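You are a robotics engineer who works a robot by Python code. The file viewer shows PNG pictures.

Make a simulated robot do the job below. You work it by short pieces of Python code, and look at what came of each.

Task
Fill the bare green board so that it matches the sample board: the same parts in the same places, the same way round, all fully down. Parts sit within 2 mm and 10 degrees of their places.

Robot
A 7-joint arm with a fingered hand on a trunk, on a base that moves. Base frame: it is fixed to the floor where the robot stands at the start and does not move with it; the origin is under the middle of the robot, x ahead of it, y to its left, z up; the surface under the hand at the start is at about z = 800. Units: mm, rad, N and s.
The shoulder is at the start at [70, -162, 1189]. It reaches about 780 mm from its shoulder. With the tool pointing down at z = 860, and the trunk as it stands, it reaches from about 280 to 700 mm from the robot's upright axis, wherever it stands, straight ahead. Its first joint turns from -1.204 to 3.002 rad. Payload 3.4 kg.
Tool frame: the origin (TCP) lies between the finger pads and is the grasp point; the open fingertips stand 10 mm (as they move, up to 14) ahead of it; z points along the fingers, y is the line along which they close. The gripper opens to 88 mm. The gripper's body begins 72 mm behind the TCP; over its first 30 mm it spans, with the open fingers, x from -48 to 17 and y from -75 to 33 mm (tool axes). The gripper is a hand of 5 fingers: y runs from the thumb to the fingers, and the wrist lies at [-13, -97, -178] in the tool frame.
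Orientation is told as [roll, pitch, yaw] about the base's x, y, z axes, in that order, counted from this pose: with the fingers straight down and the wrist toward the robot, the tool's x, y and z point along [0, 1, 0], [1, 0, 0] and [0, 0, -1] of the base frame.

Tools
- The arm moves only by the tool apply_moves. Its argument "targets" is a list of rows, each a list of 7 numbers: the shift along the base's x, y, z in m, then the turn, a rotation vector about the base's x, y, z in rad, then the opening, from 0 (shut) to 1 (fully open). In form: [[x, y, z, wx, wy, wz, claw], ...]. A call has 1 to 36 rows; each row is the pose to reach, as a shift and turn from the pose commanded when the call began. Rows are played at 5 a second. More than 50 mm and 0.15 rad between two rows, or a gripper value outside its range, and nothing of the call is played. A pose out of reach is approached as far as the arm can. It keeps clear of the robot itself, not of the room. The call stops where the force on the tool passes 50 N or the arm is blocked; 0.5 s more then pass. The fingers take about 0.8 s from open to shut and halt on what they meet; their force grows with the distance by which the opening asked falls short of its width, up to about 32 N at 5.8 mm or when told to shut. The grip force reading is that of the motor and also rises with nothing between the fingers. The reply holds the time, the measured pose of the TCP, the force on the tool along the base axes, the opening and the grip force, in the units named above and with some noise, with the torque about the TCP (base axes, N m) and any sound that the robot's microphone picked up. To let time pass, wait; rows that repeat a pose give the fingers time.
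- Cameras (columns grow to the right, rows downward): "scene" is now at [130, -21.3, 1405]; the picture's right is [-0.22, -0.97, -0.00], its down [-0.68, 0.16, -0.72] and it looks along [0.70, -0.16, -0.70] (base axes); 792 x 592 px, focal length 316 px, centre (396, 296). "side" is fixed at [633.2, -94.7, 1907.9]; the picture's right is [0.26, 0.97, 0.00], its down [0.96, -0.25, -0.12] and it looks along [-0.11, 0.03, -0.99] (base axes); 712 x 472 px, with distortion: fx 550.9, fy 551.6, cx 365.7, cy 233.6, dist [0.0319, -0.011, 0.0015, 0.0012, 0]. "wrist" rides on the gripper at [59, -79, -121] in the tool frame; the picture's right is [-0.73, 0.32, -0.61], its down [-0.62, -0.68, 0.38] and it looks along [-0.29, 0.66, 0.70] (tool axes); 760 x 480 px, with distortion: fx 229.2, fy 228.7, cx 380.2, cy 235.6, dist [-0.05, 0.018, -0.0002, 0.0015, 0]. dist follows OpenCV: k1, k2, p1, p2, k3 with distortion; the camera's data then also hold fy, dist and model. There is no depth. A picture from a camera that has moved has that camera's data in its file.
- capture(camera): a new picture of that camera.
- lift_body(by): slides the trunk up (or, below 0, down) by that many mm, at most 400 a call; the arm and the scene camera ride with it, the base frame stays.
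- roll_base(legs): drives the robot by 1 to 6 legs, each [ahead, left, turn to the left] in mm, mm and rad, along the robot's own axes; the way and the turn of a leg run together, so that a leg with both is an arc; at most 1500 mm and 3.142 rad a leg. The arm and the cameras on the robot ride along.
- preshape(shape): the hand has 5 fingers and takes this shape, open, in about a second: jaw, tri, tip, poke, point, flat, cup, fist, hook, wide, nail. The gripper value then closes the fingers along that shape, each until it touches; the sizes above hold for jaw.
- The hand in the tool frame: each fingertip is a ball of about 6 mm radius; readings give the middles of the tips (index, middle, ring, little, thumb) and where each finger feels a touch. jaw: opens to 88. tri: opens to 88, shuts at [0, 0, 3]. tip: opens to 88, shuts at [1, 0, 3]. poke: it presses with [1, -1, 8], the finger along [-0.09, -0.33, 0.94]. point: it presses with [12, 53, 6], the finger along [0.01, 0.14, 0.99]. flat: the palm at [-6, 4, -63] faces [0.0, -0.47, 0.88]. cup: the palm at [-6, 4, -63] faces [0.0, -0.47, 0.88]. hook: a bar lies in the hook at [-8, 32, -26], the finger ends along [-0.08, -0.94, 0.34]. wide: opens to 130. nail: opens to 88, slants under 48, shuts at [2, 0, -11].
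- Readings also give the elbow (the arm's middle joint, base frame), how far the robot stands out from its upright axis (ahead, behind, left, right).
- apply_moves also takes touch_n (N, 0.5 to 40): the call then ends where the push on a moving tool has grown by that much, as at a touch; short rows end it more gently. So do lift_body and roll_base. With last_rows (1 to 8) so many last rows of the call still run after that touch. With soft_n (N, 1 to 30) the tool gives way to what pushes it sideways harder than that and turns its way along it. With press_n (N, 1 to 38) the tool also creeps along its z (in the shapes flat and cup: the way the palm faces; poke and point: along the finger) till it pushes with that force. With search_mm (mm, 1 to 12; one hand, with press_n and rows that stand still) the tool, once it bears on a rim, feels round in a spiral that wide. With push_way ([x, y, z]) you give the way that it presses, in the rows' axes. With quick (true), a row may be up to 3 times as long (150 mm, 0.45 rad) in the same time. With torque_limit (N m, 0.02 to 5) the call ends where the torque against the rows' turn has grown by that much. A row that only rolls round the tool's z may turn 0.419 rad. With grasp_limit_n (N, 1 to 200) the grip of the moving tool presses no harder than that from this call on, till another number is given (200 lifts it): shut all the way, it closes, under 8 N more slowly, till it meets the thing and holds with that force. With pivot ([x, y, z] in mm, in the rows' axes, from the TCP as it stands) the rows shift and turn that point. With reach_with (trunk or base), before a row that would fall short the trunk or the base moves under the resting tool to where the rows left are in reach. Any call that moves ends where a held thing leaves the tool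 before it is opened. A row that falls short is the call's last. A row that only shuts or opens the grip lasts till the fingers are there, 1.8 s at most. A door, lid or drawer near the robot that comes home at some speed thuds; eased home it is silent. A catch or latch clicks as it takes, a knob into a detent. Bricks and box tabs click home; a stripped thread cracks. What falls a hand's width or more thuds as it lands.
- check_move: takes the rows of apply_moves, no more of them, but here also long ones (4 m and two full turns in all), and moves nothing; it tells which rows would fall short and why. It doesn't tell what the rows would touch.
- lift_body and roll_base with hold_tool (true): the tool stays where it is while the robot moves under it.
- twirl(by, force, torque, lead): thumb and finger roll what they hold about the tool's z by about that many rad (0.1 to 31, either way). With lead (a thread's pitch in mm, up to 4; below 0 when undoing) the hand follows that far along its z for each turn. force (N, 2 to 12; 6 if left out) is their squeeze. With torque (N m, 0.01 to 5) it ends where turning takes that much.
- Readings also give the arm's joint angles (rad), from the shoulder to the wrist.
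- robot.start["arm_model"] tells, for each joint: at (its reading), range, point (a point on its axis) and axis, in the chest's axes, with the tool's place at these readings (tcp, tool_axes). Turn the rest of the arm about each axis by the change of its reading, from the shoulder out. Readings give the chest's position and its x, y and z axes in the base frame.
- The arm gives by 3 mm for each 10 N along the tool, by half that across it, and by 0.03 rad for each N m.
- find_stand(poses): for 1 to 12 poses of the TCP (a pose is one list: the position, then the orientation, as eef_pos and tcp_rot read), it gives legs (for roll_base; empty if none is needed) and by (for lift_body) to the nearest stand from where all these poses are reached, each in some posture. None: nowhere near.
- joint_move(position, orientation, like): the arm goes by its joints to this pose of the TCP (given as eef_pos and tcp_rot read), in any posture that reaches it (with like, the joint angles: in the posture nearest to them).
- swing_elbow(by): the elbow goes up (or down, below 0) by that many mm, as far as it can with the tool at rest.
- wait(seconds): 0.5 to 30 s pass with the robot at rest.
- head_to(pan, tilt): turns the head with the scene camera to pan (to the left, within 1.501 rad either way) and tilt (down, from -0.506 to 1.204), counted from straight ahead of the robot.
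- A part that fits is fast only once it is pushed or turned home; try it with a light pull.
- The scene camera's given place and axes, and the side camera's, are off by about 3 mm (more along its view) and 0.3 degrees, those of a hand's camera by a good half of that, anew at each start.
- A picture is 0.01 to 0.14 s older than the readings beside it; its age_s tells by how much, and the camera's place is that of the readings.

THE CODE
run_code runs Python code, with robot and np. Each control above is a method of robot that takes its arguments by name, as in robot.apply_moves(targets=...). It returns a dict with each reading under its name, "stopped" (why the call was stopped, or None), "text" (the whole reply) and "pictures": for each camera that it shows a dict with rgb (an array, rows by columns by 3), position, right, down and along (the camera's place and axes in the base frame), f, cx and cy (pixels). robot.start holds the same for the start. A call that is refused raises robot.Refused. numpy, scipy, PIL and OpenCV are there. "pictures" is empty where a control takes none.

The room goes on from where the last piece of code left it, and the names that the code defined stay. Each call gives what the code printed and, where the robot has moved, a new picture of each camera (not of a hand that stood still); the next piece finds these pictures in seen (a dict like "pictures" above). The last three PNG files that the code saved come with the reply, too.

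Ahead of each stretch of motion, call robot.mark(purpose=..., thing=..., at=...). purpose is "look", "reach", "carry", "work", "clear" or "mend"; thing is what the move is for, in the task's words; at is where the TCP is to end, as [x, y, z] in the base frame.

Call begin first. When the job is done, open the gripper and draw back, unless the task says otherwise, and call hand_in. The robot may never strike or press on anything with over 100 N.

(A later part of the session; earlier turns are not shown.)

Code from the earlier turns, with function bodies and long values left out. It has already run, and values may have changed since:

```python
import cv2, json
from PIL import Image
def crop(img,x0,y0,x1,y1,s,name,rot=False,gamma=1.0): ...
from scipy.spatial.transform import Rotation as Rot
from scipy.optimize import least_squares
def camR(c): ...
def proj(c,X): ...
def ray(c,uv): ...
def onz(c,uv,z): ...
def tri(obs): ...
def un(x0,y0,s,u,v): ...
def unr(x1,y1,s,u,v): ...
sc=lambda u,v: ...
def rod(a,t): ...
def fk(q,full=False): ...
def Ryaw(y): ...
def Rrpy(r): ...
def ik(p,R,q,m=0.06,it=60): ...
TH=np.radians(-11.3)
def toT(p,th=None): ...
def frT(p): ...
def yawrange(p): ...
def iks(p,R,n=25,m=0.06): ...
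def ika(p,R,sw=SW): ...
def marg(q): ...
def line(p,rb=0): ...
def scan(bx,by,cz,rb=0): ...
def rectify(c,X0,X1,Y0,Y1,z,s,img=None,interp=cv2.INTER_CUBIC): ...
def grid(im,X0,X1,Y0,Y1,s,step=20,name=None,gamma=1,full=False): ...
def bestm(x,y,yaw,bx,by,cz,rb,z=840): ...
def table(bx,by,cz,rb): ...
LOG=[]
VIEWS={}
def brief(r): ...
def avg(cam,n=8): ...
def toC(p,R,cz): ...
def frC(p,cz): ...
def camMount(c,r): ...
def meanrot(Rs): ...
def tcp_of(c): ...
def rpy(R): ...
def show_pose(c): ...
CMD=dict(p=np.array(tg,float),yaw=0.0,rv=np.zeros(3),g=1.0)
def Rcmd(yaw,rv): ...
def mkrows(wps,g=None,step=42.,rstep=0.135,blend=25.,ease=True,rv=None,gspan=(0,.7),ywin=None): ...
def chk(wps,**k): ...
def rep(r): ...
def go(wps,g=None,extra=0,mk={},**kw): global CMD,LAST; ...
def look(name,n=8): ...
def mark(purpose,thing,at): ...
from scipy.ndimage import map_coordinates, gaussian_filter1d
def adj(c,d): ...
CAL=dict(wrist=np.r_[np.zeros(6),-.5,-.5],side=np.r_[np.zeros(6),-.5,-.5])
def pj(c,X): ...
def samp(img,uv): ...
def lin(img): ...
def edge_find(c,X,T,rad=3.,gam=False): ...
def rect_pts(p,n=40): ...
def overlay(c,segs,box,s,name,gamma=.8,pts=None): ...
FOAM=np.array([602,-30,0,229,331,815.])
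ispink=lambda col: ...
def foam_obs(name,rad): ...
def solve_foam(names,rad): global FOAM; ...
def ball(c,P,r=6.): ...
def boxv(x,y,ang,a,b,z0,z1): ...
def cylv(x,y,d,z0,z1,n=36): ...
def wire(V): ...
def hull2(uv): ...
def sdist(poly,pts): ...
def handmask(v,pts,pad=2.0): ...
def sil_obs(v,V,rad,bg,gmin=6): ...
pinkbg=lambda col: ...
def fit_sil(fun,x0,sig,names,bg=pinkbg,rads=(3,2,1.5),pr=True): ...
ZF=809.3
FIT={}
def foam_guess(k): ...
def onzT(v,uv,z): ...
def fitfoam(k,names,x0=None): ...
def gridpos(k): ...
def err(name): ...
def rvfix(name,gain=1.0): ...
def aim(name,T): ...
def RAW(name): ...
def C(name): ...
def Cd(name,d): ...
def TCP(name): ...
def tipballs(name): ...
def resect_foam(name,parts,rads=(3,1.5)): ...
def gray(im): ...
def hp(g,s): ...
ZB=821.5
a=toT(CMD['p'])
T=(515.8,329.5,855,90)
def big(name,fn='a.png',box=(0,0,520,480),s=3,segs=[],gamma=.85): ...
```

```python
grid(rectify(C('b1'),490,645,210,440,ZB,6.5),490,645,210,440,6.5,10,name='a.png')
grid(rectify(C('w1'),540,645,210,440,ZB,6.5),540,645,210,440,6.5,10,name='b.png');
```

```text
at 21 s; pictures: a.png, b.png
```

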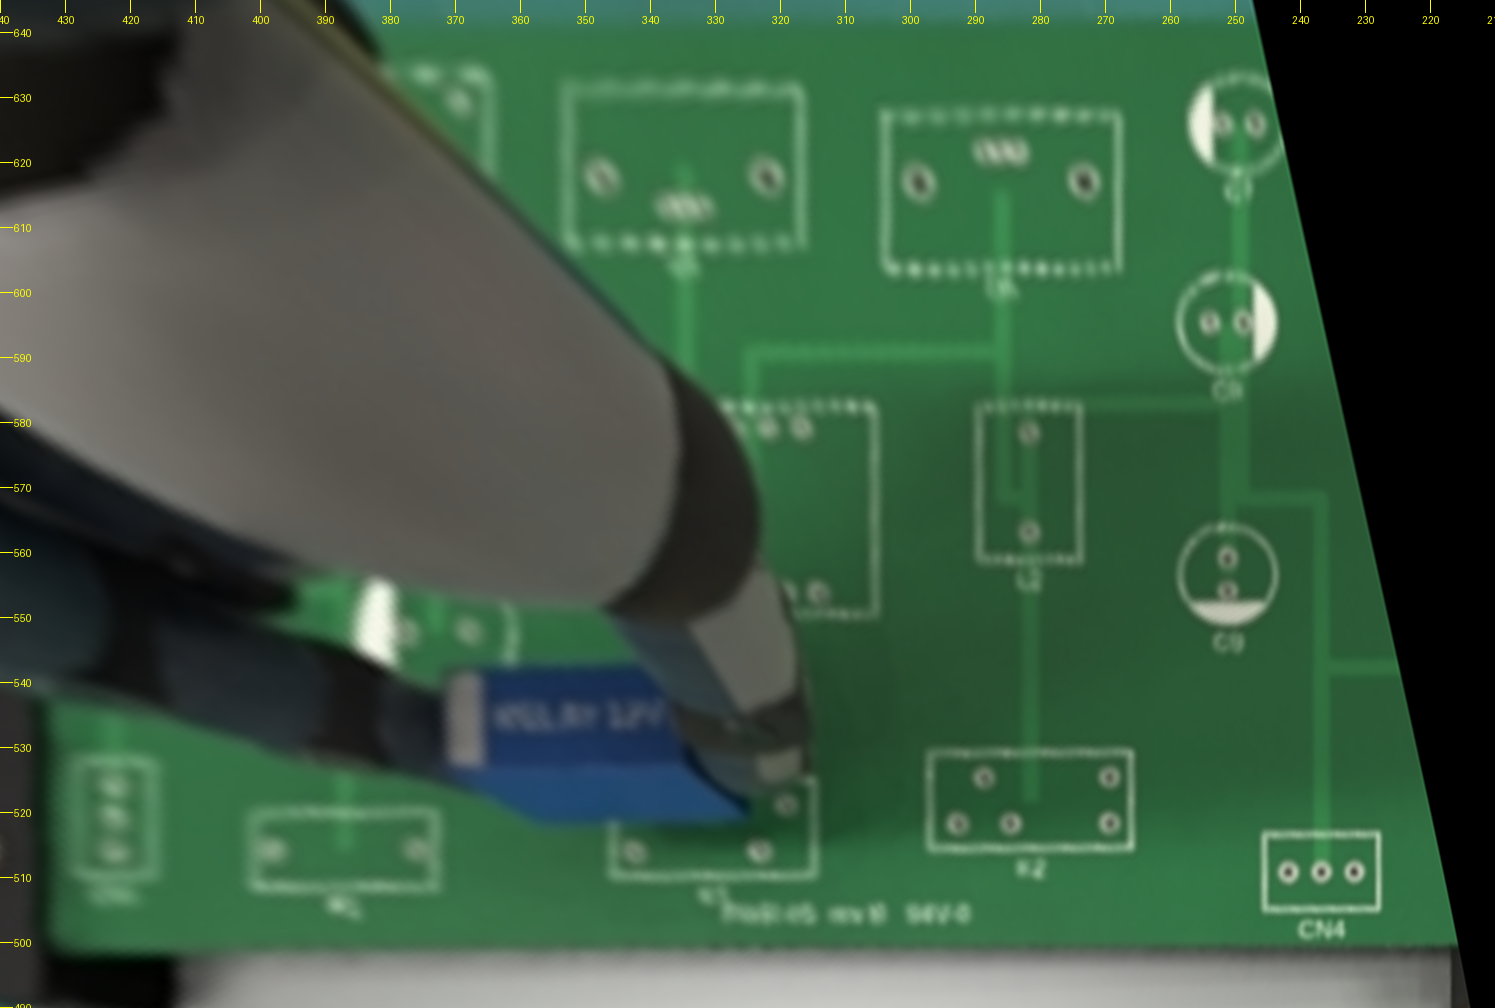

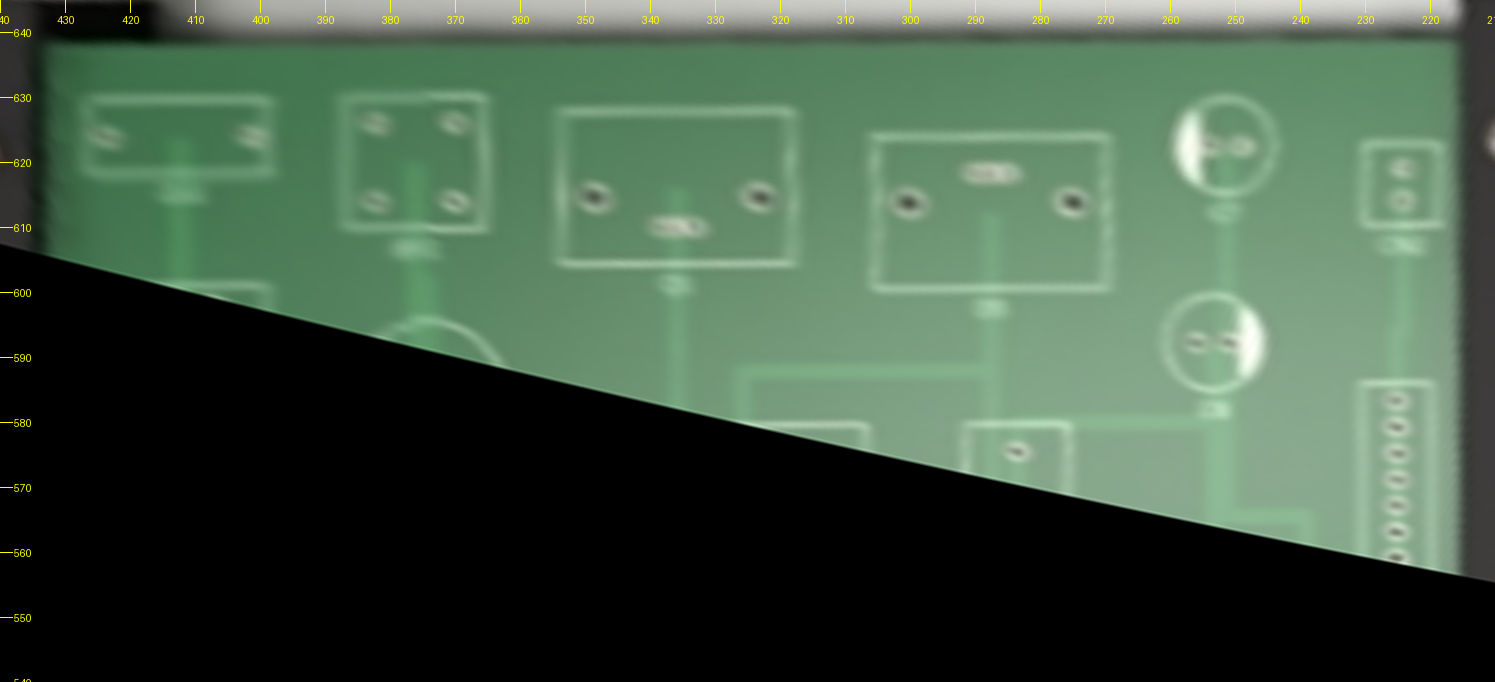

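```python
FP=dict(GB=[508.3,238.3,11.8,17.6],RK=[519.2,283,15,31.2],RB=[515,331.8,15,31.2],FU=[511.6,388.3,12,28.5],GA=[516.6,423.4,18,12],TO=[567.8,283.3,23.6,15.8],
 CC=[553.8,252.9,15],CB=[592.4,253.3,15],CA=[622.7,251.5,15],HS2=[612.3,287.6,23.6,36.2],HS1=[616.3,335.9,23.6,36.2],TR=[563.6,326,32,38.4],X1=[624,412.5,11.8,28.8],BR=[620,376.3,20.6,21.5],
 OT=[616.7,224.3,12.6,11.8],HD=[571,225.2,30,11],CH=[591.5,412,19.5,26],X2=[552.5,418.3,28.8,11.8],BA=[584,374.3,24],BB=[545.3,374,24])
FP={k:np.array(v,float) for k,v in FP.items()};FP0={k:v.copy() for k,v in FP.items()}
BANG=0.0
def fp_pts(p,ang,z):
    if len(p)==3:
        n=int(p[2]*0+ (24 if p[2]<20 else 36));t=np.arange(n)*2*np.pi/n
        return np.c_[p[0]+p[2]/2*np.cos(t),p[1]+p[2]/2*np.sin(t),np.full(n,z)],np.c_[-np.sin(t),np.cos(t),np.zeros(n)]
    a,b=p[2:];cs=np.array([[-a,b],[-a,-b],[a,-b],[a,b],[-a,b]])/2;t=np.linspace(.15,.85,8)[:,None]
    P=np.vstack([cs[i]+(cs[i+1]-cs[i])*t for i in range(4)]);T=np.repeat([[0,-1],[1,0],[0,1],[-1,0]],8,0)
    c_,s_=np.cos(np.radians(ang)),np.sin(np.radians(ang));R=np.array([[c_,-s_],[s_,c_]])
    return np.c_[P@R.T+p[:2],np.full(32,z)],np.c_[T@R.T,np.zeros(32)]
def all_fp(FPd,ang,z):
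    o=[fp_pts(p,ang,z) for p in FPd.values()];return np.vstack([a for a,b in o]),np.vstack([b for a,b in o])
FPID=np.concatenate([[k]*len(fp_pts(p,0,0)[0]) for k,p in FP.items()])
PLACED={}
def occluded(name,uv):
    v=VIEWS[name];m=handmask(v,uv,1.0);c=C(name)
    for V in list(v.get('placed',{}).values())+([v['held']] if 'held' in v else []):
        m|=sdist(hull2(pj(c,V)),uv)<2.0
    return m
def ridge_obs(name,rad):
    c=C(name);X,T=all_fp(FP,BANG,ZB);uv=pj(c,X);t=pj(c,X+.2*T)-uv;t/=np.linalg.norm(t,axis=1,keepdims=True)+1e-12;n=np.c_[-t[:,1],t[:,0]]
    s=np.arange(-rad-2.5,rad+2.51,.25)
    pr=sum(samp(c['rgb'],uv[:,None]+s[None,:,None]*n[:,None]+k*t[:,None]) for k in(-1,0,1))/3
    w=pr[...,0]*.6+pr[...,2]*.4;r_=-gaussian_filter1d(w,3.0,axis=1,order=2,mode='nearest')*16
    r2=r_.copy();r2[:,:10]=-9;r2[:,-10:]=-9;i=r2.argmax(1);a=np.arange(len(i))
    den=r_[a,i-1]-2*r_[a,i]+r_[a,i+1];d=s[i]+.25*np.clip(.5*(r_[a,i-1]-r_[a,i+1])/np.minimum(den,-1e-9),-1,1)
    L=pr[a,np.clip(i-9,0,None)];Rr=pr[a,np.clip(i+9,0,len(s)-1)];grn=lambda q:(q[:,1]>q[:,0]*1.12)&(q[:,1]>q[:,2]*1.1)&(q[:,1]>45)
    H,W=c['rgb'].shape[:2];cp=(frT(X)-c['position'])@camR(c).T
    wl,wr,wc=L[:,0]*.6+L[:,2]*.4,Rr[:,0]*.6+Rr[:,2]*.4,w[a,i]
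    ok=(i>10)&(i<len(s)-11)&(r_[a,i]>3.5)&grn(L)&grn(Rr)&(np.abs(wl-wr)<.6*(wc-np.minimum(wl,wr)))&(uv[:,0]>4)&(uv[:,0]<W-5)&(uv[:,1]>4)&(uv[:,1]<H-5)&(cp[:,2]>20)&(np.hypot(cp[:,0],cp[:,1])<2.1*cp[:,2])
    idx=np.where(ok)[0];P=(uv+d[:,None]*n)[idx]
    if len(idx):k=~occluded(name,P);idx=idx[k];P=P[k]
    return idx,P,n[idx]
def resect_board(name,rads=(3,2,1.2),pr=True,sig=(1.2,1.2,1.2,.1,.1,.1)):
    X,T=all_fp(FP,BANG,ZB)
    for rad in rads:
        i,uv,n=ridge_obs(name,rad)
        f=lambda d:np.r_[((pj(Cd(name,d),X[i])-uv)*n).sum(1)/.4,d/sig]
        VIEWS[name]['d']=least_squares(f,VIEWS[name].get('d',np.zeros(6)),loss='cauchy' if rad<2.5 else 'soft_l1').x
    if pr:print(name,'d',VIEWS[name]['d'],'n',len(i),'med',round(float(np.median(np.abs(f(VIEWS[name]['d'])[:-6]))*.4),3),'tcp',TCP(name)[0])
def fpsegs(keys=None):
    o=[]
    for k in keys or FP:
        p=FP[k];o.append(wire(cylv(*p,ZB,ZB))[0] if len(p)==3 else wire(boxv(p[0],p[1],BANG,p[2],p[3],ZB,ZB))[0])
    return o
VIEWS['b1']['d']=np.r_[camR(VIEWS['b1'])@frT([-2.7,1.5,0]),0,0,0]
resect_board('b1');resect_board('w1')
def BA(fviews,bviews,rad=1.5,parts=None):
    global FOAM,ZB,BANG,ZF
    fo={k:foam_obs(k,rad+.5) for k in fviews};bo={k:ridge_obs(k,rad) for k in bviews}
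    vs=[k for k in dict.fromkeys(list(fviews)+list(bviews)) if k!='side'];ks=list(FP);sz=np.cumsum([0]+[len(FP[k]) for k in ks])
    x0=np.r_[CAL['wrist'],CAL['side'],FOAM,ZB,BANG,np.concatenate([FP[k] for k in ks]),np.concatenate([VIEWS[k].get('d',np.zeros(6)) for k in vs])];o=24+sz[-1]
    fp0=np.concatenate([FP0[k] for k in ks]);allv=list(dict.fromkeys(list(fviews)+list(bviews)))
    def cam(x,k):
        if k=='side':return adj(VIEWS[k],x[8:16])
        j=vs.index(k);return adj(adj(VIEWS[k],np.r_[x[o+6*j:o+6*j+6],0,0]),x[:8])
    def res(x,parts_=False):
        XF=rect_pts(x[16:22])[0];XB=all_fp({k:x[24+sz[j]:24+sz[j+1]] for j,k in enumerate(ks)},x[23],x[22])[0];out=[]
        for k in allv:
            c=cam(x,k);e=[]
            if k in fo:i,uv,n=fo[k];e.append(((pj(c,XF[i])-uv)*n).sum(1)/.5)
            if k in bo:i,uv,n=bo[k];e.append(((pj(c,XB[i])-uv)*n).sum(1)/(.7 if k=='side' else .35))
            out.append(np.concatenate(e))
        pri=np.r_[(x[:8]-np.r_[np.zeros(6),-.4,-.4])/[1.3,1.3,2,.15,.15,.15,.3,.3],(x[8:16]-np.r_[np.zeros(6),-.4,-.4])/[2,2,4,.3,.3,.3,.3,.3],(x[24:o]-fp0)/4,x[o:]/np.tile([.8,.8,.8,.09,.09,.09],len(vs))]
        if parts_:return out
        e=np.concatenate(out);return np.r_[np.sign(e)*np.sqrt(np.log1p(e*e)),pri]
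    from scipy.sparse import lil_matrix
    outs=res(x0,True);N=sum(map(len,outs));sp=lil_matrix((N+16+sz[-1]+6*len(vs),len(x0)),dtype=int);a=0
    for k,e in zip(allv,outs):
        sp[a:a+len(e),:24]=1
        if k!='side':j=vs.index(k);sp[a:a+len(e),o+6*j:o+6*j+6]=1
        if k in bo:
            b=a+(len(fo[k][0]) if k in fo else 0)
            for m,ii in enumerate(bo[k][0]):j=ks.index(FPID[ii]);sp[b+m,24+sz[j]:24+sz[j+1]]=1
        a+=len(e)
    for m,j in enumerate(list(range(16))+list(range(24,len(x0)))):sp[N+m,j]=1
    from scipy.optimize._numdiff import approx_derivative,group_columns
    sp=sp.tocsr();grp=group_columns(sp);x=x0.copy()
    for it in range(8):
        J=approx_derivative(res,x,method='2-point',abs_step=1e-4,sparsity=(sp,grp)).toarray();e=res(x);Hh=J.T@J;dx=-np.linalg.solve(Hh+1e-6*np.eye(len(x)),J.T@e)
        st=1.
        while st>.01 and (res(x+st*dx)**2).sum()>(e**2).sum():st/=2
        x=x+st*dx
        if np.abs(st*dx).max()<.003:break
    sd=np.sqrt(np.diag(np.linalg.inv(Hh)))
    CAL['wrist'],CAL['side'],FOAM,ZB,BANG=x[:8],x[8:16],x[16:22],x[22],x[23];ZF=FOAM[5]
    for j,k in enumerate(ks):FP[k]=x[24+sz[j]:24+sz[j+1]]
    for j,k in enumerate(vs):VIEWS[k]['d']=x[o+6*j:o+6*j+6]
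    print('wrist',CAL['wrist'],'sd',sd[:8]);print('side',CAL['side'],'foam',FOAM,'ZB',round(ZB,2),round(sd[22],2),'ang',round(BANG,3))
    print(' | '.join(f"{k}:{len(e)}/{np.median(np.abs(e)):.2f}"+('' if k=='side' else str(np.round(VIEWS[k]['d'][:3],1))) for k,e in zip(allv,res(x,True)) if len(e)))
FV=['side','w0','w1','w2','f1','g1','h1'];BV=['side','w1','b1']
BA(FV,BV,2);BA(FV,BV,1.3)
print(FP)
overlay(C('b1'),fpsegs(),(220,180,470,480),5,'a.png',pts=ridge_obs('b1',1.3)[1]);
```

```text
b1 d [-1.19 -2.57  0.55 -0.01  0.11 -0.04] n 248 med 0.183 tcp [515.78 330.55 853.39]
w1 d [ 1.06 -0.75 -0.73  0.11  0.01  0.05] n 214 med 0.168 tcp [ 735.44   71.84 1059.61]
wrist [ 0.02  0.23  0.01  0.08 -0.04  0.04 -0.48 -0.51] sd [0.93 0.71 1.11 0.07 0.07 0.07 0.17 0.24]
side [-0.08 -0.26 -0.58 -0.11  0.15  0.12 -0.39 -0.38] foam [599.66 -32.54   0.21 232.94 337.06 809.78] ZB 823.55 1.66 ang 0.15
side:557/0.26 | w0:145/0.12[-0.6  0.2  0.4] | w1:291/0.13[-0.1  0.4 -0.1] | w2:12/0.03[-0.1  0.  -0.1] | f1:102/0.10[ 0.5 -0.3 -0.1] | g1:92/0.09[ 0.3 -0.6 -0.8] | h1:92/0.10[-0.   1.6  0.3] | b1:253/0.13[ 0.1 -1.3  0.4]
wrist [ 0.04  0.24  0.02  0.08 -0.04  0.04 -0.47 -0.51] sd [0.93 0.71 1.11 0.07 0.07 0.07 0.17 0.24]
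side [-0.05 -0.37 -0.58 -0.11  0.15  0.13 -0.39 -0.38] foam [599.65 -32.54   0.22 232.94 337.06 809.79] ZB 823.48 1.66 ang 0.159
side:528/0.23 | w0:145/0.12[-0.6  0.2  0.4] | w1:291/0.13[-0.1  0.5 -0.1] | w2:11/0.05[-0.1  0.  -0.1] | f1:102/0.10[ 0.5 -0.3 -0.2] | g1:91/0.10[ 0.3 -0.6 -0.8] | h1:92/0.10[-0.   1.6  0.3] | b1:257/0.13[ 0.1 -1.2  0.5]
{'GB': array([509.42, 238.6 ,  11.31,  17.29]), 'RK': array([520.27, 282.8 ,  14.46,  30.59]), 'RB': array([515.87, 330.99,  14.06,  30.61]), 'FU': array([512.83, 387.12,  11.31,  27.24]), 'GA': array([517.59, 422.5 ,  17.38,  12.45]), 'TO': array([568.42, 282.95,  23.35,  15.31]), 'CC': array([554.65, 252.82,  14.26]), 'CB': array([592.56, 253.11,  14.16]), 'CA': array([622.63, 250.68,  14.05]), 'HS2': array([612.45, 287.05,  23.26,  35.32]), 'HS1': array([616.3 , 335.25,  23.41,  35.33]), 'TR': array([564.24, 325.32,  31.43,  37.81]), 'X1': array([624.15, 412.11,  11.28,  27.  ]), 'BR': array([620.14, 375.42,  20.02,  21.4 ]), 'OT': array([616.78, 224.09,  12.46,  11.3 ]), 'HD': array([570.2 , 224.83,  32.37,  10.68]), 'CH': array([592.14, 411.74,  18.27,  25.37]), 'X2': array([553.67, 417.34,  27.72,  11.47]), 'BA': array([584.4 , 373.01,  22.41]), 'BB': array([546.13, 372.42,  22.1 ])}
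at 21 s; pictures: a.png
```

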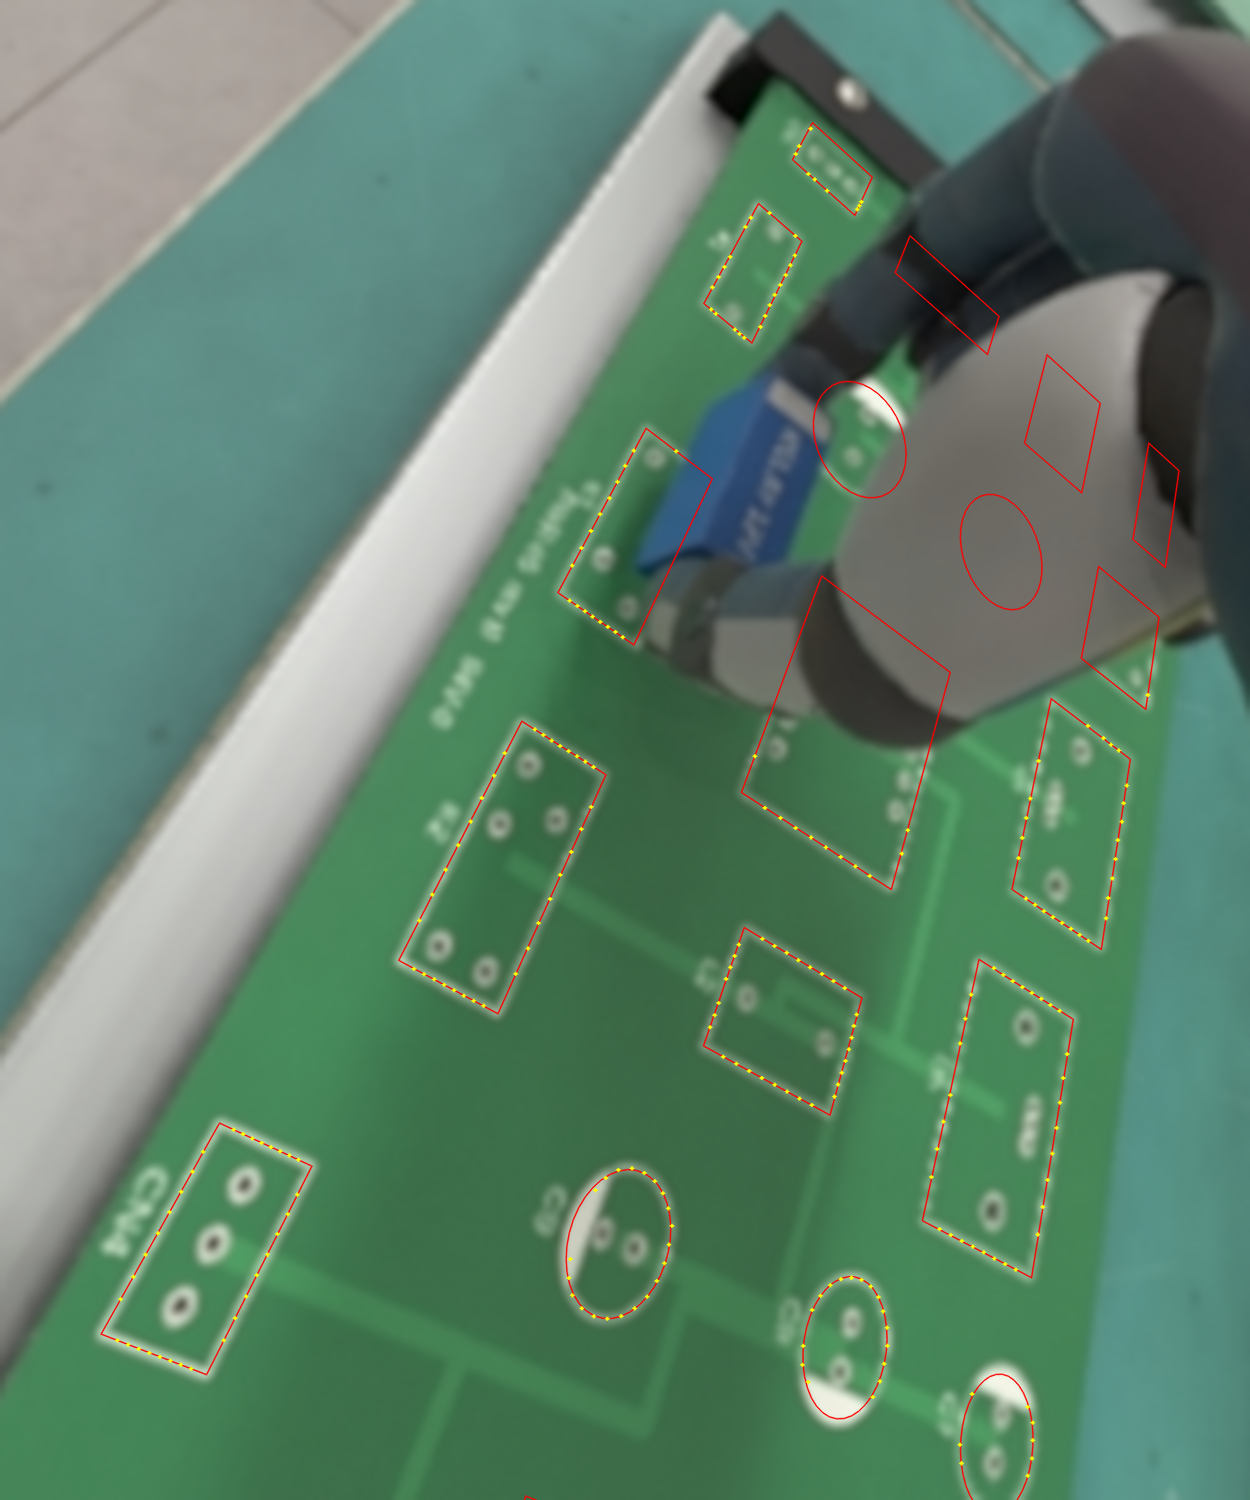

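```python
def Rz(d):return rod(np.array([0,0,1.]),np.radians(d))
def yawof(R):return np.degrees(np.arctan2(R[1,1],R[0,1]))
def unw(a,ref):return ref+(a-ref+180)%360-180
for k in FIT:
    if k not in('hsa','hsb','bigb','biga'):
        x=FIT[k][0].copy();x[:2]=gridpos(k);fitfoam(k,['side','w0','w1','w2','f1','g1'],x)
d_=FIT['bluerel'][0]
shape=lambda:boxv(0,0,0,d_[3],d_[4],0,d_[5])
x=fit_sil(lambda x:shape()@Rz(x[2]).T+[x[0],x[1],ZF],[*d_[:2],.3],[3,3,1],['h1']);print(x,gridpos('bluerel'))
p,R=TCP('h1')
HELD=dict(t=R.T@(np.array([x[0],x[1],ZF])-p),R=R.T@Rz(x[2]),V=shape());print(HELD['t'])
def heldV(name):
    p,R=TCP(name);return (HELD['V']@HELD['R'].T+HELD['t'])@R.T+p
def heldpose(name):
    p,R=TCP(name);Rp=R@HELD['R'];return p+R@HELD['t'],Rp
def correction(name,key,rot,gap):
    "command that brings the held part's base middle over its place"
    b,Rp=heldpose(name);p,R=TCP(name);v=VIEWS[name]
    dR=Rot.from_matrix(Rz(rot+BANG)@Rp.T).as_rotvec();pn=np.r_[FP[key][:2],ZB+gap]-Rot.from_rotvec(dR).as_matrix()@R@HELD['t']
    print(name,'base off',b-np.r_[FP[key][:2],ZB],'turn needed (deg)',np.degrees(dR))
    return np.r_[toT(v['cmd']['p'])+pn-p,v['cmd']['yaw']+np.degrees(dR[2])],v['cmd']['rv']+frT([dR[0],dR[1],0])
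overlay(C('b1'),wire(heldV('b1')),(310,220,430,340),9,'b.png')
a,rv=correction('b1','RB',0,8);print(a,rv)
go([a],mk=dict(step=8,rv=rv))
c=look('b2');c['held']=heldV('b2');resect_board('b2');c['held']=heldV('b2')
print(correction('b2','RB',0,8))
overlay(C('b2'),wire(heldV('b2'))+[(s,(255,255,0)) for s in fpsegs(['RB'])],(310,220,430,340),9,'a.png');
```

```text
side:17/0.10 w0:29/0.15 w2:59/0.20
xa [684.01  49.49  -3.45  10.93  24.54  17.22]
    side:16/0.01 w0:24/0.31 f1:32/0.11 g1:57/0.12
xb [ 627.95 -167.86   -0.39   24.69    9.47   19.35]
    side:38/0.21 w0:54/0.25 f1:120/0.11 g1:75/0.12
bluerel [ 571.99 -113.96    0.53   12.8    28.16   15.05]
    side:39/0.10 w0:115/0.10 f1:37/0.09 g1:35/0.08
blackrel [514.95 102.88   0.32  28.07  12.44  15.1 ]
    side:9/0.31 w0:29/0.15 w1:52/0.11
gta [627.54  -5.21   0.44  15.66   9.48  12.44]
    side:5/0.28 w0:39/0.23 f1:59/0.15 g1:68/0.13
gtb [515.57 -60.18  -0.08  15.24   8.97  12.88]
    side:7/0.67 w0:29/0.06 w1:13/0.28 f1:8/0.13 g1:23/0.10
oterm [627.15 102.93  -0.96  10.42   8.71  12.73]
    side:34/0.25 w0:37/0.17 w1:28/0.11
bridge [628.06 -59.2   -1.72  18.38  17.65   7.36]
    side:28/0.72 w0:31/0.48 w1:57/0.30 w2:96/0.13
header [683.4  103.52   0.19   8.43  26.64   5.63]
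    side:16/0.82 w0:69/0.21 f1:61/0.10 g1:54/0.09
browna [515.17  48.57  12.01  22.56]
    side:28/0.61 w0:36/0.46 w1:30/0.21 f1:76/0.13 g1:78/0.12
brownb [ 684.19 -113.28   12.38   24.33]
    side:23/0.68 w0:57/0.28 w1:7/1.50
bluecap [627.52  48.67  11.15  25.53]
    h1:72/0.10
[ 572.25 -113.55    0.93] [ 571.86 -113.95]
[ 0.4   1.75 13.34]
b1 base off [ 1.33  0.92 17.06] turn needed (deg) [-0.02 -0.09 -0.78]
[514.43 328.58 845.94  89.22] [-0.01 -0.    0.  ]
t 21.9 stop None eef [515.39 329.17 846.7 ] F [ 0.14 -0.18 -0.3 ] M [-0.01, 0.02, 0.01] open 22.2 gf 15.8 tips [0.0, 18.2, 4.1] [0.2, -17.7, 2.9] q [-0.241, 0.405, -0.356, 2.007, 0.656, -1.096, -0.663] cz 1323.6
   > touch: [[-0.1, 14.4, 3.8], -, -, -, [-0.2, -13.9, 2.8]]
   > joints allow a turn about the tool's z of: [0.524, -4.014]
b2 tcp [515.13 328.27 845.92] [-0.07  0.18 89.11] cmd [514.43 328.58 845.94] 89.21736280376926
b2 d [ 0.16 -0.81  0.46 -0.07 -0.05 -0.01] n 249 med 0.054 tcp [514.87 329.37 846.12]
b2 base off [-1.35  0.1   9.29] turn needed (deg) [-0.09  0.14  0.31]
(array([515.82, 328.5 , 844.66,  89.53]), array([-0.01,  0.  ,  0.  ]))
at 22 s; pictures: scene, wrist, side, b.png, a.png
```

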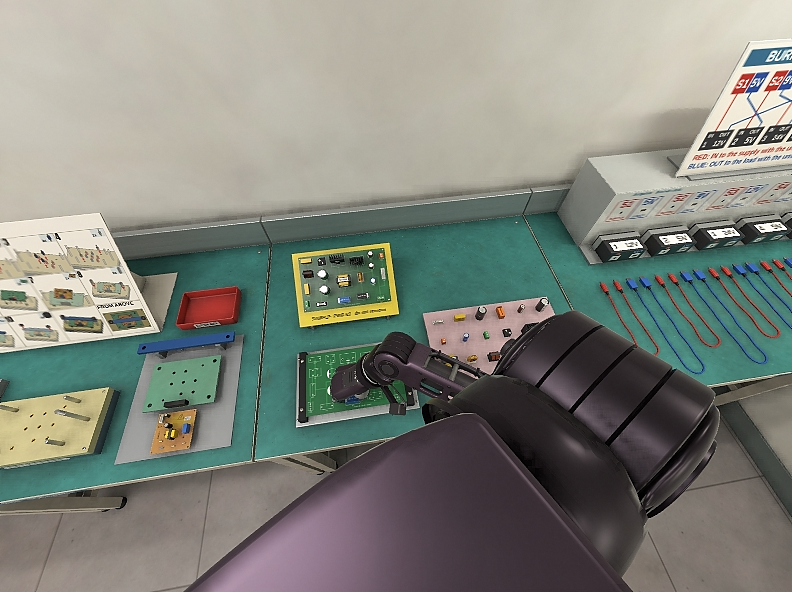

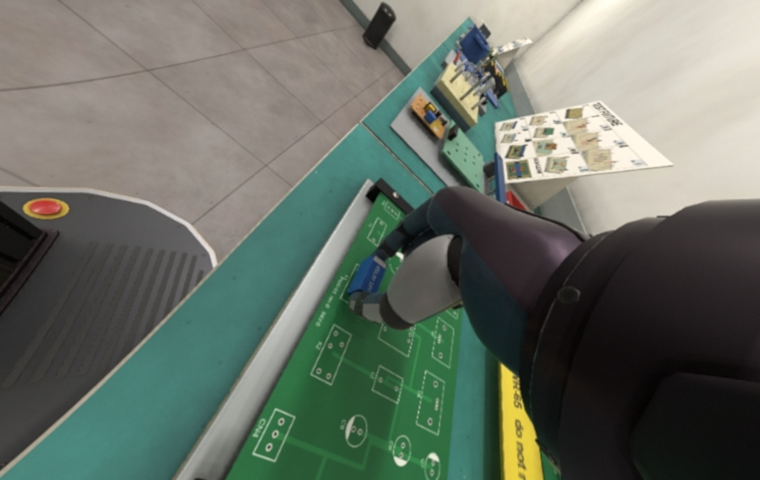

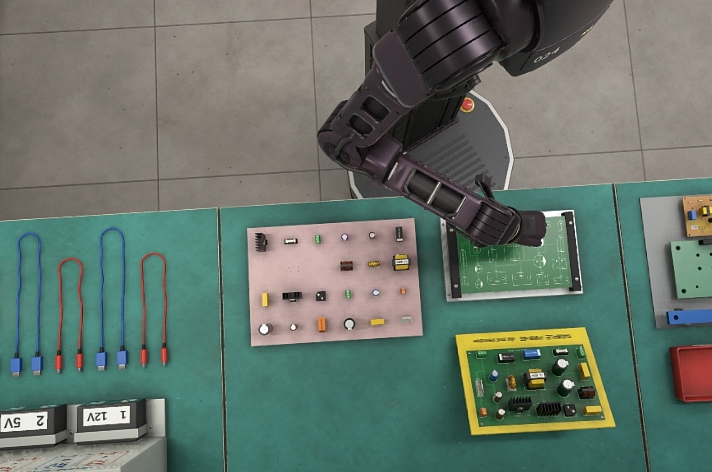

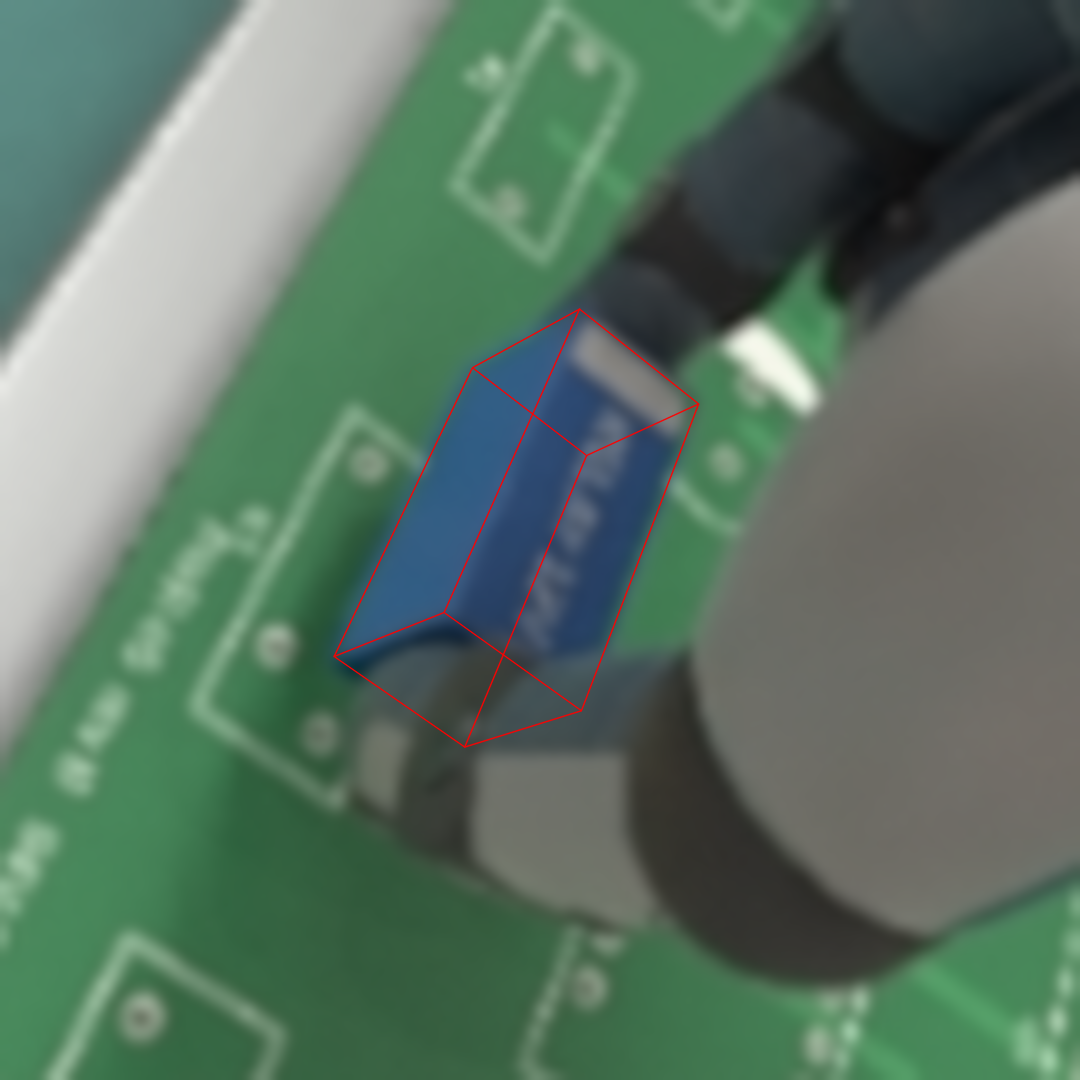

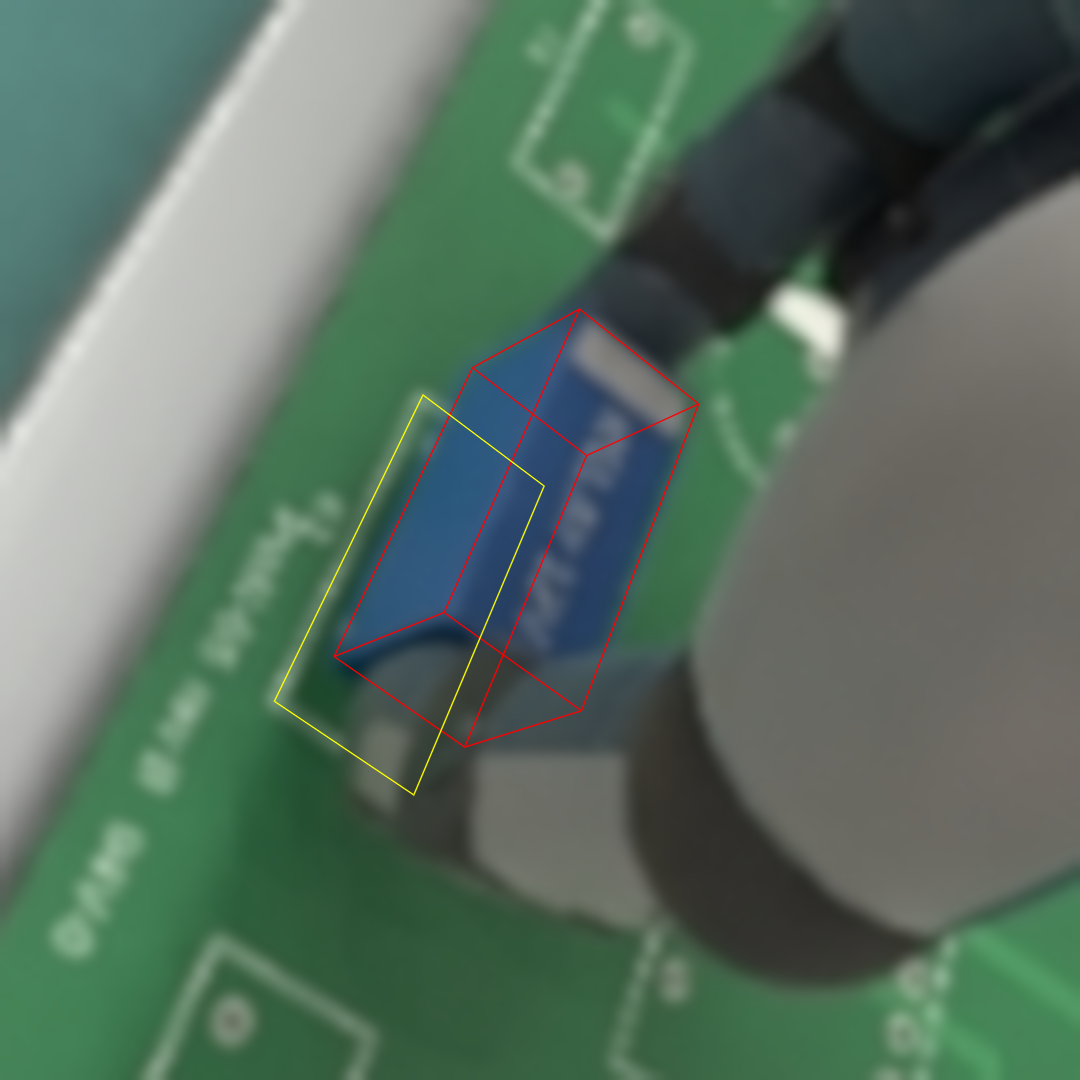

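```python
def rows_to(pts,yaw=None,rv=None,g=None):
    R0=Rcmd(CMD['yaw'],CMD['rv']);yaw=CMD['yaw'] if yaw is None else yaw;rv=CMD['rv'] if rv is None else rv;g=CMD['g'] if g is None else g
    dR=Rot.from_matrix(Rcmd(yaw,rv)@R0.T).as_rotvec()
    return [[*map(float,(frT(p)-CMD['p'])/1000),*map(float,dR),float(g)] for p in pts],dict(p=frT(pts[-1]),yaw=yaw,rv=np.array(rv),g=g)
def play(rows,end,**kw):
    global CMD,LAST
    r=robot.apply_moves(targets=rows,**kw);CMD=end;LAST=r;LOG.append(r);rep(r)
    if r['stopped'] or 'press_n' in kw:CMD['p'][2]=r['eef_pos'][2]-.3*max(r['ft_force'][2],0)
    return r
def bview(name,key,rot,gap=0,fn='a.png',held=True,n=8,s=9,box=(310,220,430,340)):
    c=look(name,n);c['placed']=dict(PLACED)
    if held:c['held']=heldV(name)
    resect_board(name)
    segs=[(q,(255,255,0)) for q in fpsegs([key])]
    if held:c['held']=heldV(name);segs+=wire(c['held'])
    if fn:overlay(C(name),segs,box,s,fn)
    if held:return correction(name,key,rot,gap)
a,rv=correction('b2','RB',0,0);a[0]-=.1
pts_=[(a[0],a[1],a[2]+z) for z in [7.5,6.5]+list(np.arange(5.5,-2.6,-1))]
play(*rows_to(pts_,a[3],rv),touch_n=4)
print(bview('b3','RB',0))
```

```text
b2 base off [-1.35  0.1   9.29] turn needed (deg) [-0.09  0.14  0.31]
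t 24.0 stop stopped in row 8: the force on the tool changed by as much as was asked; the commanded pose now lies on the row's line, as far along as the tool got eef [515.16 329.33 840.8 ] F [ 0.1  -0.49  1.1 ] M [-0.01, 0.0, 0.02] open 22.1 gf 14.9 tips [0.0, 18.2, 4.1] [0.7, -17.8, 2.0] q [-0.236, 0.408, -0.363, 1.986, 0.665, -1.08, -0.677] cz 1323.5
   > touch: [[-0.2, 14.9, 3.3], -, -, -, [0.4, -13.9, 2.3]]
   > joints allow a turn about the tool's z of: [0.524, -4.014]
   > stopped in row 8: the force on the tool changed by as much as was asked; the commanded pose now lies on the row's line, as far along as the tool got
b3 tcp [516.06 329.67 840.15] [-0.02  0.19 89.65] cmd [515.72 328.5  840.47] 89.52917915667864
b3 d [-0.86 -0.59 -1.24  0.03 -0.02  0.01] n 236 med 0.053 tcp [514.78 328.94 840.73]
b3 base off [-1.47 -0.35  3.9 ] turn needed (deg) [ 0.02  0.11 -0.19]
(array([517.21, 328.85, 836.57,  89.34]), array([-0.01,  0.  ,  0.  ]))
at 24 s; pictures: scene, wrist, side, a.png
```

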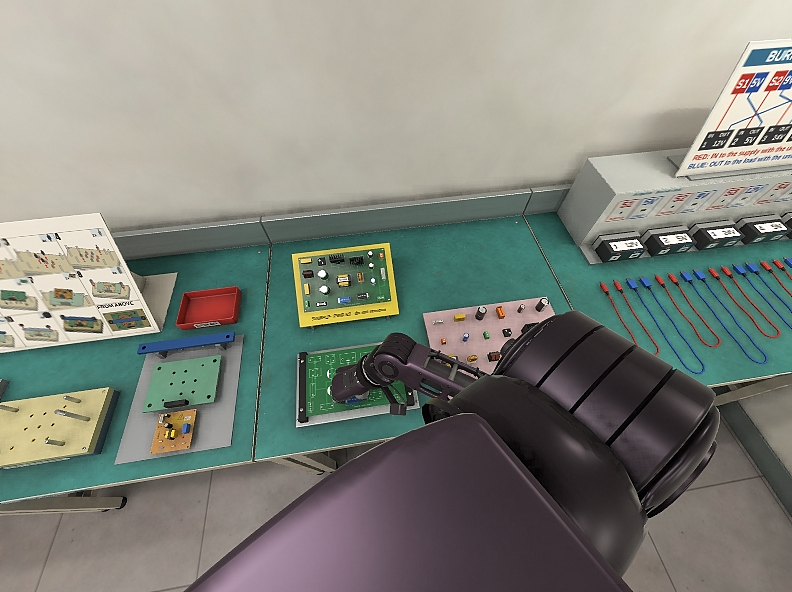

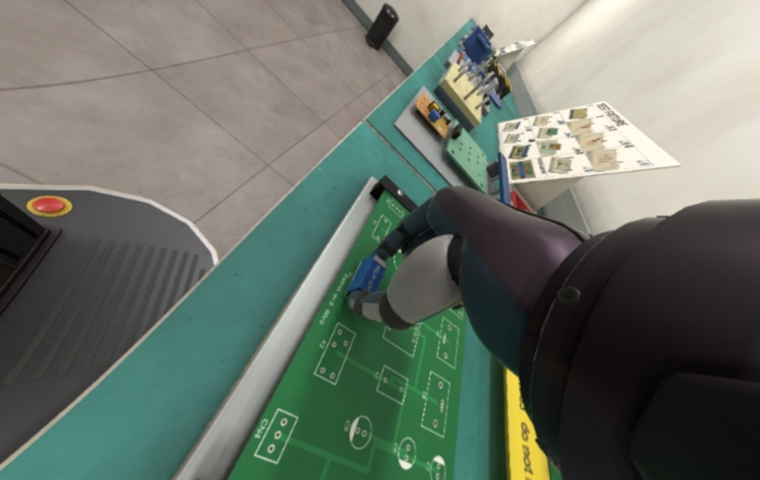

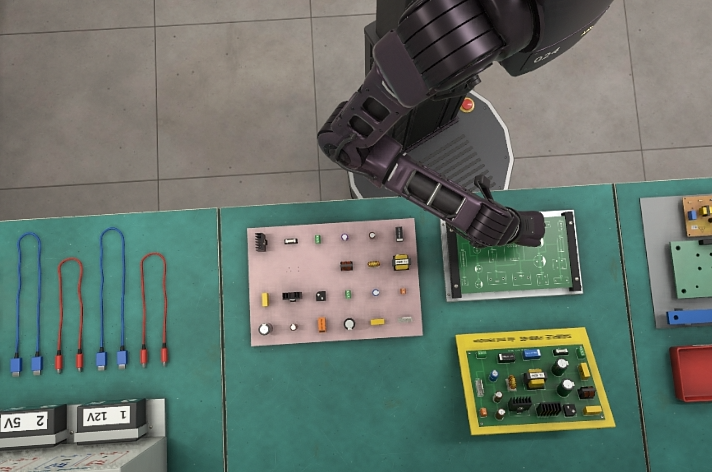

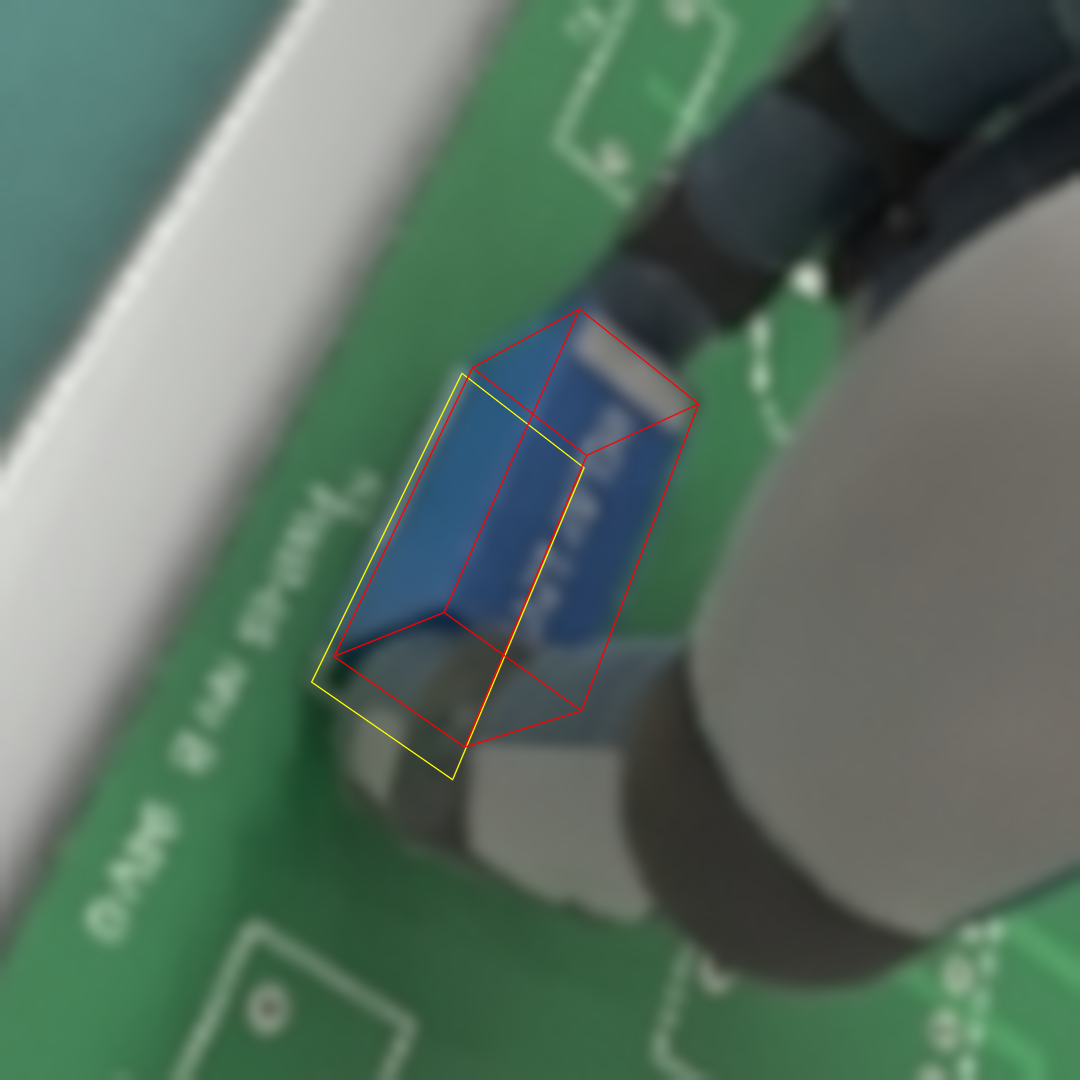

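```python
greenbg=lambda q:(q[:,1]>q[:,0]*1.1)&(q[:,1]>q[:,2]*1.08)&(q[:,1]>35)
def refit_held(name,sig=(1.5,1.5,.3,2,3,2),bg=greenbg,apply=False,rads=(2,1.5,1.2)):
    p,R=TCP(name);piv=np.array([0,0,3.])
    def pose(x):
        D=Rot.from_rotvec(np.radians(x[3:])).as_matrix();return D@(HELD['t']-piv)+piv+x[:3],D@HELD['R']
    def f(x):
        t,Rp=pose(x);return (HELD['V']@Rp.T+t)@R.T+p
    x=fit_sil(f,np.zeros(6),sig,[name],bg=bg,rads=rads);t,Rp=pose(x);print(name,'held change',x,'base shift',t-HELD['t'])
    if apply:HELD['t'],HELD['R']=t,Rp
    return f(x)
for nme in('b1','b2','b3'):V=refit_held(nme)
ims=[overlay(C(n_),[],(335,245,400,325),9,None) for n_ in('b2','b3')]
Image.fromarray(np.hstack(ims)).save('a.png')
for nme,r_ in zip(('f1','g1','h1','b1','b2','b3'),LOG):
    t,Rt=fk(np.array(r_['joint angles']));print(nme,'fk',toT(frC(t,1323)),'img',TCP(nme)[0],'eef',toT(r_['eef_pos']),'cmd',toT(VIEWS[nme]['cmd']['p']),r_['chest position'],r_['chest axes'][2])
```

```text
b1:89/0.10
b1 held change [ 0.26 -0.63 -0.16 -0.46  1.24 -0.37] base shift [ 0.49 -0.55 -0.18]
    b2:87/0.12
b2 held change [ 0.23  0.49 -0.07  1.88  0.76  1.03] base shift [ 0.34  0.16 -0.02]
    b3:87/0.13
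b3 held change [ 0.59 -0.24 -0.2   1.21  6.52  0.62] base shift [ 1.75 -0.45 -0.28]
f1 fk [ 570.99 -108.61  868.83] img [ 572.38 -110.57  866.31] eef [ 571.68 -110.73  866.5 ] cmd [ 573. -111.  868.] [259.9, 197.7, 1322.9] [0.0, -0.0027, 1.0]
g1 fk [ 570.43 -113.3   826.  ] img [ 572.52 -114.78  823.83] eef [ 572.62 -114.42  823.5 ] cmd [ 572.71 -114.74  823.87] [260.2, 197.7, 1322.8] [0.0002, -0.0027, 1.0]
h1 fk [ 571.45 -113.35  825.8 ] img [ 572.67 -115.25  823.14] eef [ 573.84 -115.91  822.3 ] cmd [ 572.01 -114.74  823.87] [260.0, 197.7, 1322.8] [0.0001, -0.0027, 1.0]
b1 fk [516.35 330.46 853.32] img [517.64 330.2  853.89] eef [518.55 330.21 855.2 ] cmd [515.8 329.5 855. ] [260.8, 200.2, 1323.6] [0.0002, -0.0016, 1.0]
b2 fk [513.58 329.2  845.47] img [514.87 329.37 846.12] eef [515.39 329.17 846.7 ] cmd [514.43 328.58 845.94] [260.7, 200.3, 1323.6] [0.0001, -0.0014, 1.0]
b3 fk [514.15 329.22 840.68] img [514.78 328.94 840.73] eef [515.16 329.33 840.8 ] cmd [515.72 328.5  840.47] [260.6, 200.3, 1323.5] [0.0001, -0.0015, 1.0]
at 24 s; pictures: a.png
```

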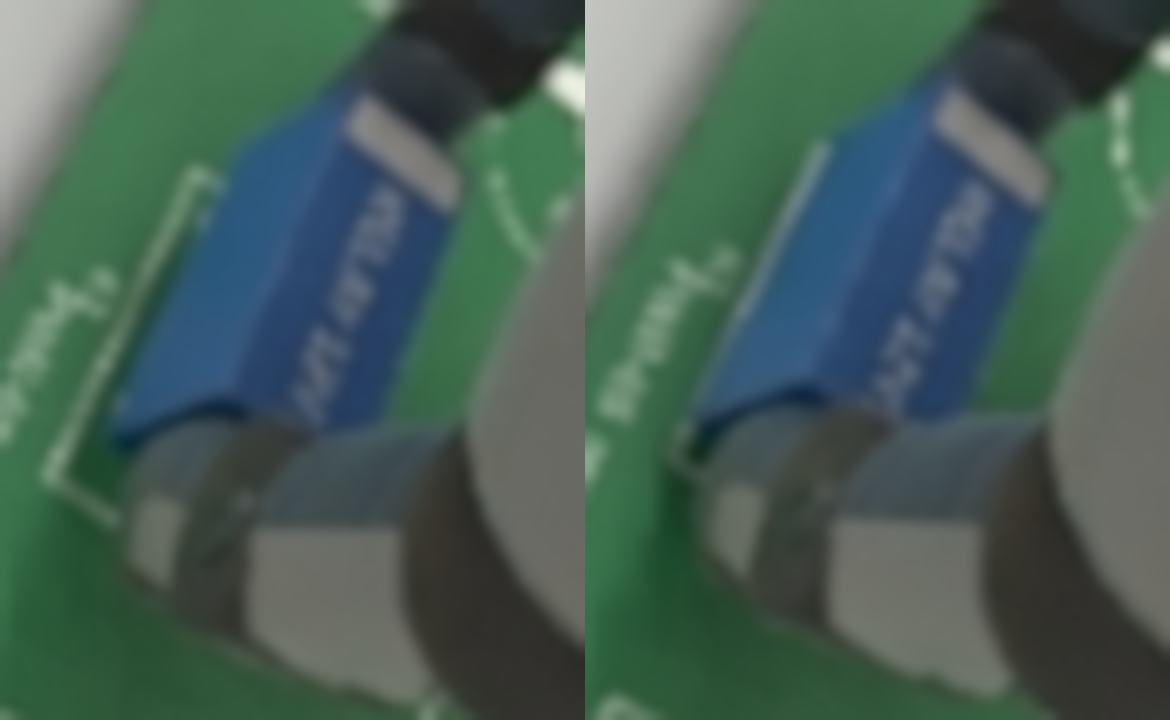

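```python
a=toT(CMD['p'])
play(*rows_to([a+[0.3,0,1.2],a+[1.7,.3,1.2]]))
print(bview('b4','RB',0));V=refit_held('b4')
```

```text
t 24.8 stop None eef [517.27 326.89 842.2 ] F [-0.63 -0.43  0.3 ] M [0.01, -0.02, 0.03] open 22.1 gf 15.2 tips [0.0, 18.2, 4.1] [0.7, -17.8, 2.0] q [-0.23, 0.412, -0.361, 1.986, 0.67, -1.086, -0.677] cz 1323.6
   > touch: [[0.1, 15.2, 2.8], -, -, -, [0.4, -13.9, 1.7]]
   > joints allow a turn about the tool's z of: [0.698, -4.014]
b4 tcp [517.78 328.69 841.55] [-0.04  0.28 89.57] cmd [517.42 328.8  841.67] 89.52917915667864
b4 d [-0.26 -0.55 -0.58 -0.05 -0.02  0.01] n 246 med 0.051 tcp [517.04 328.74 842.08]
b4 base off [ 0.79 -0.55  5.25] turn needed (deg) [ 0.04  0.1  -0.15]
(array([516.65, 329.34, 836.42,  89.38]), array([-0.01,  0.  ,  0.  ]))
    b4:84/0.16
b4 held change [ 0.59  0.62 -0.09  0.67  1.1   1.89] base shift [ 0.73  0.51 -0.08]
at 25 s; pictures: scene, wrist, side, a.png
```

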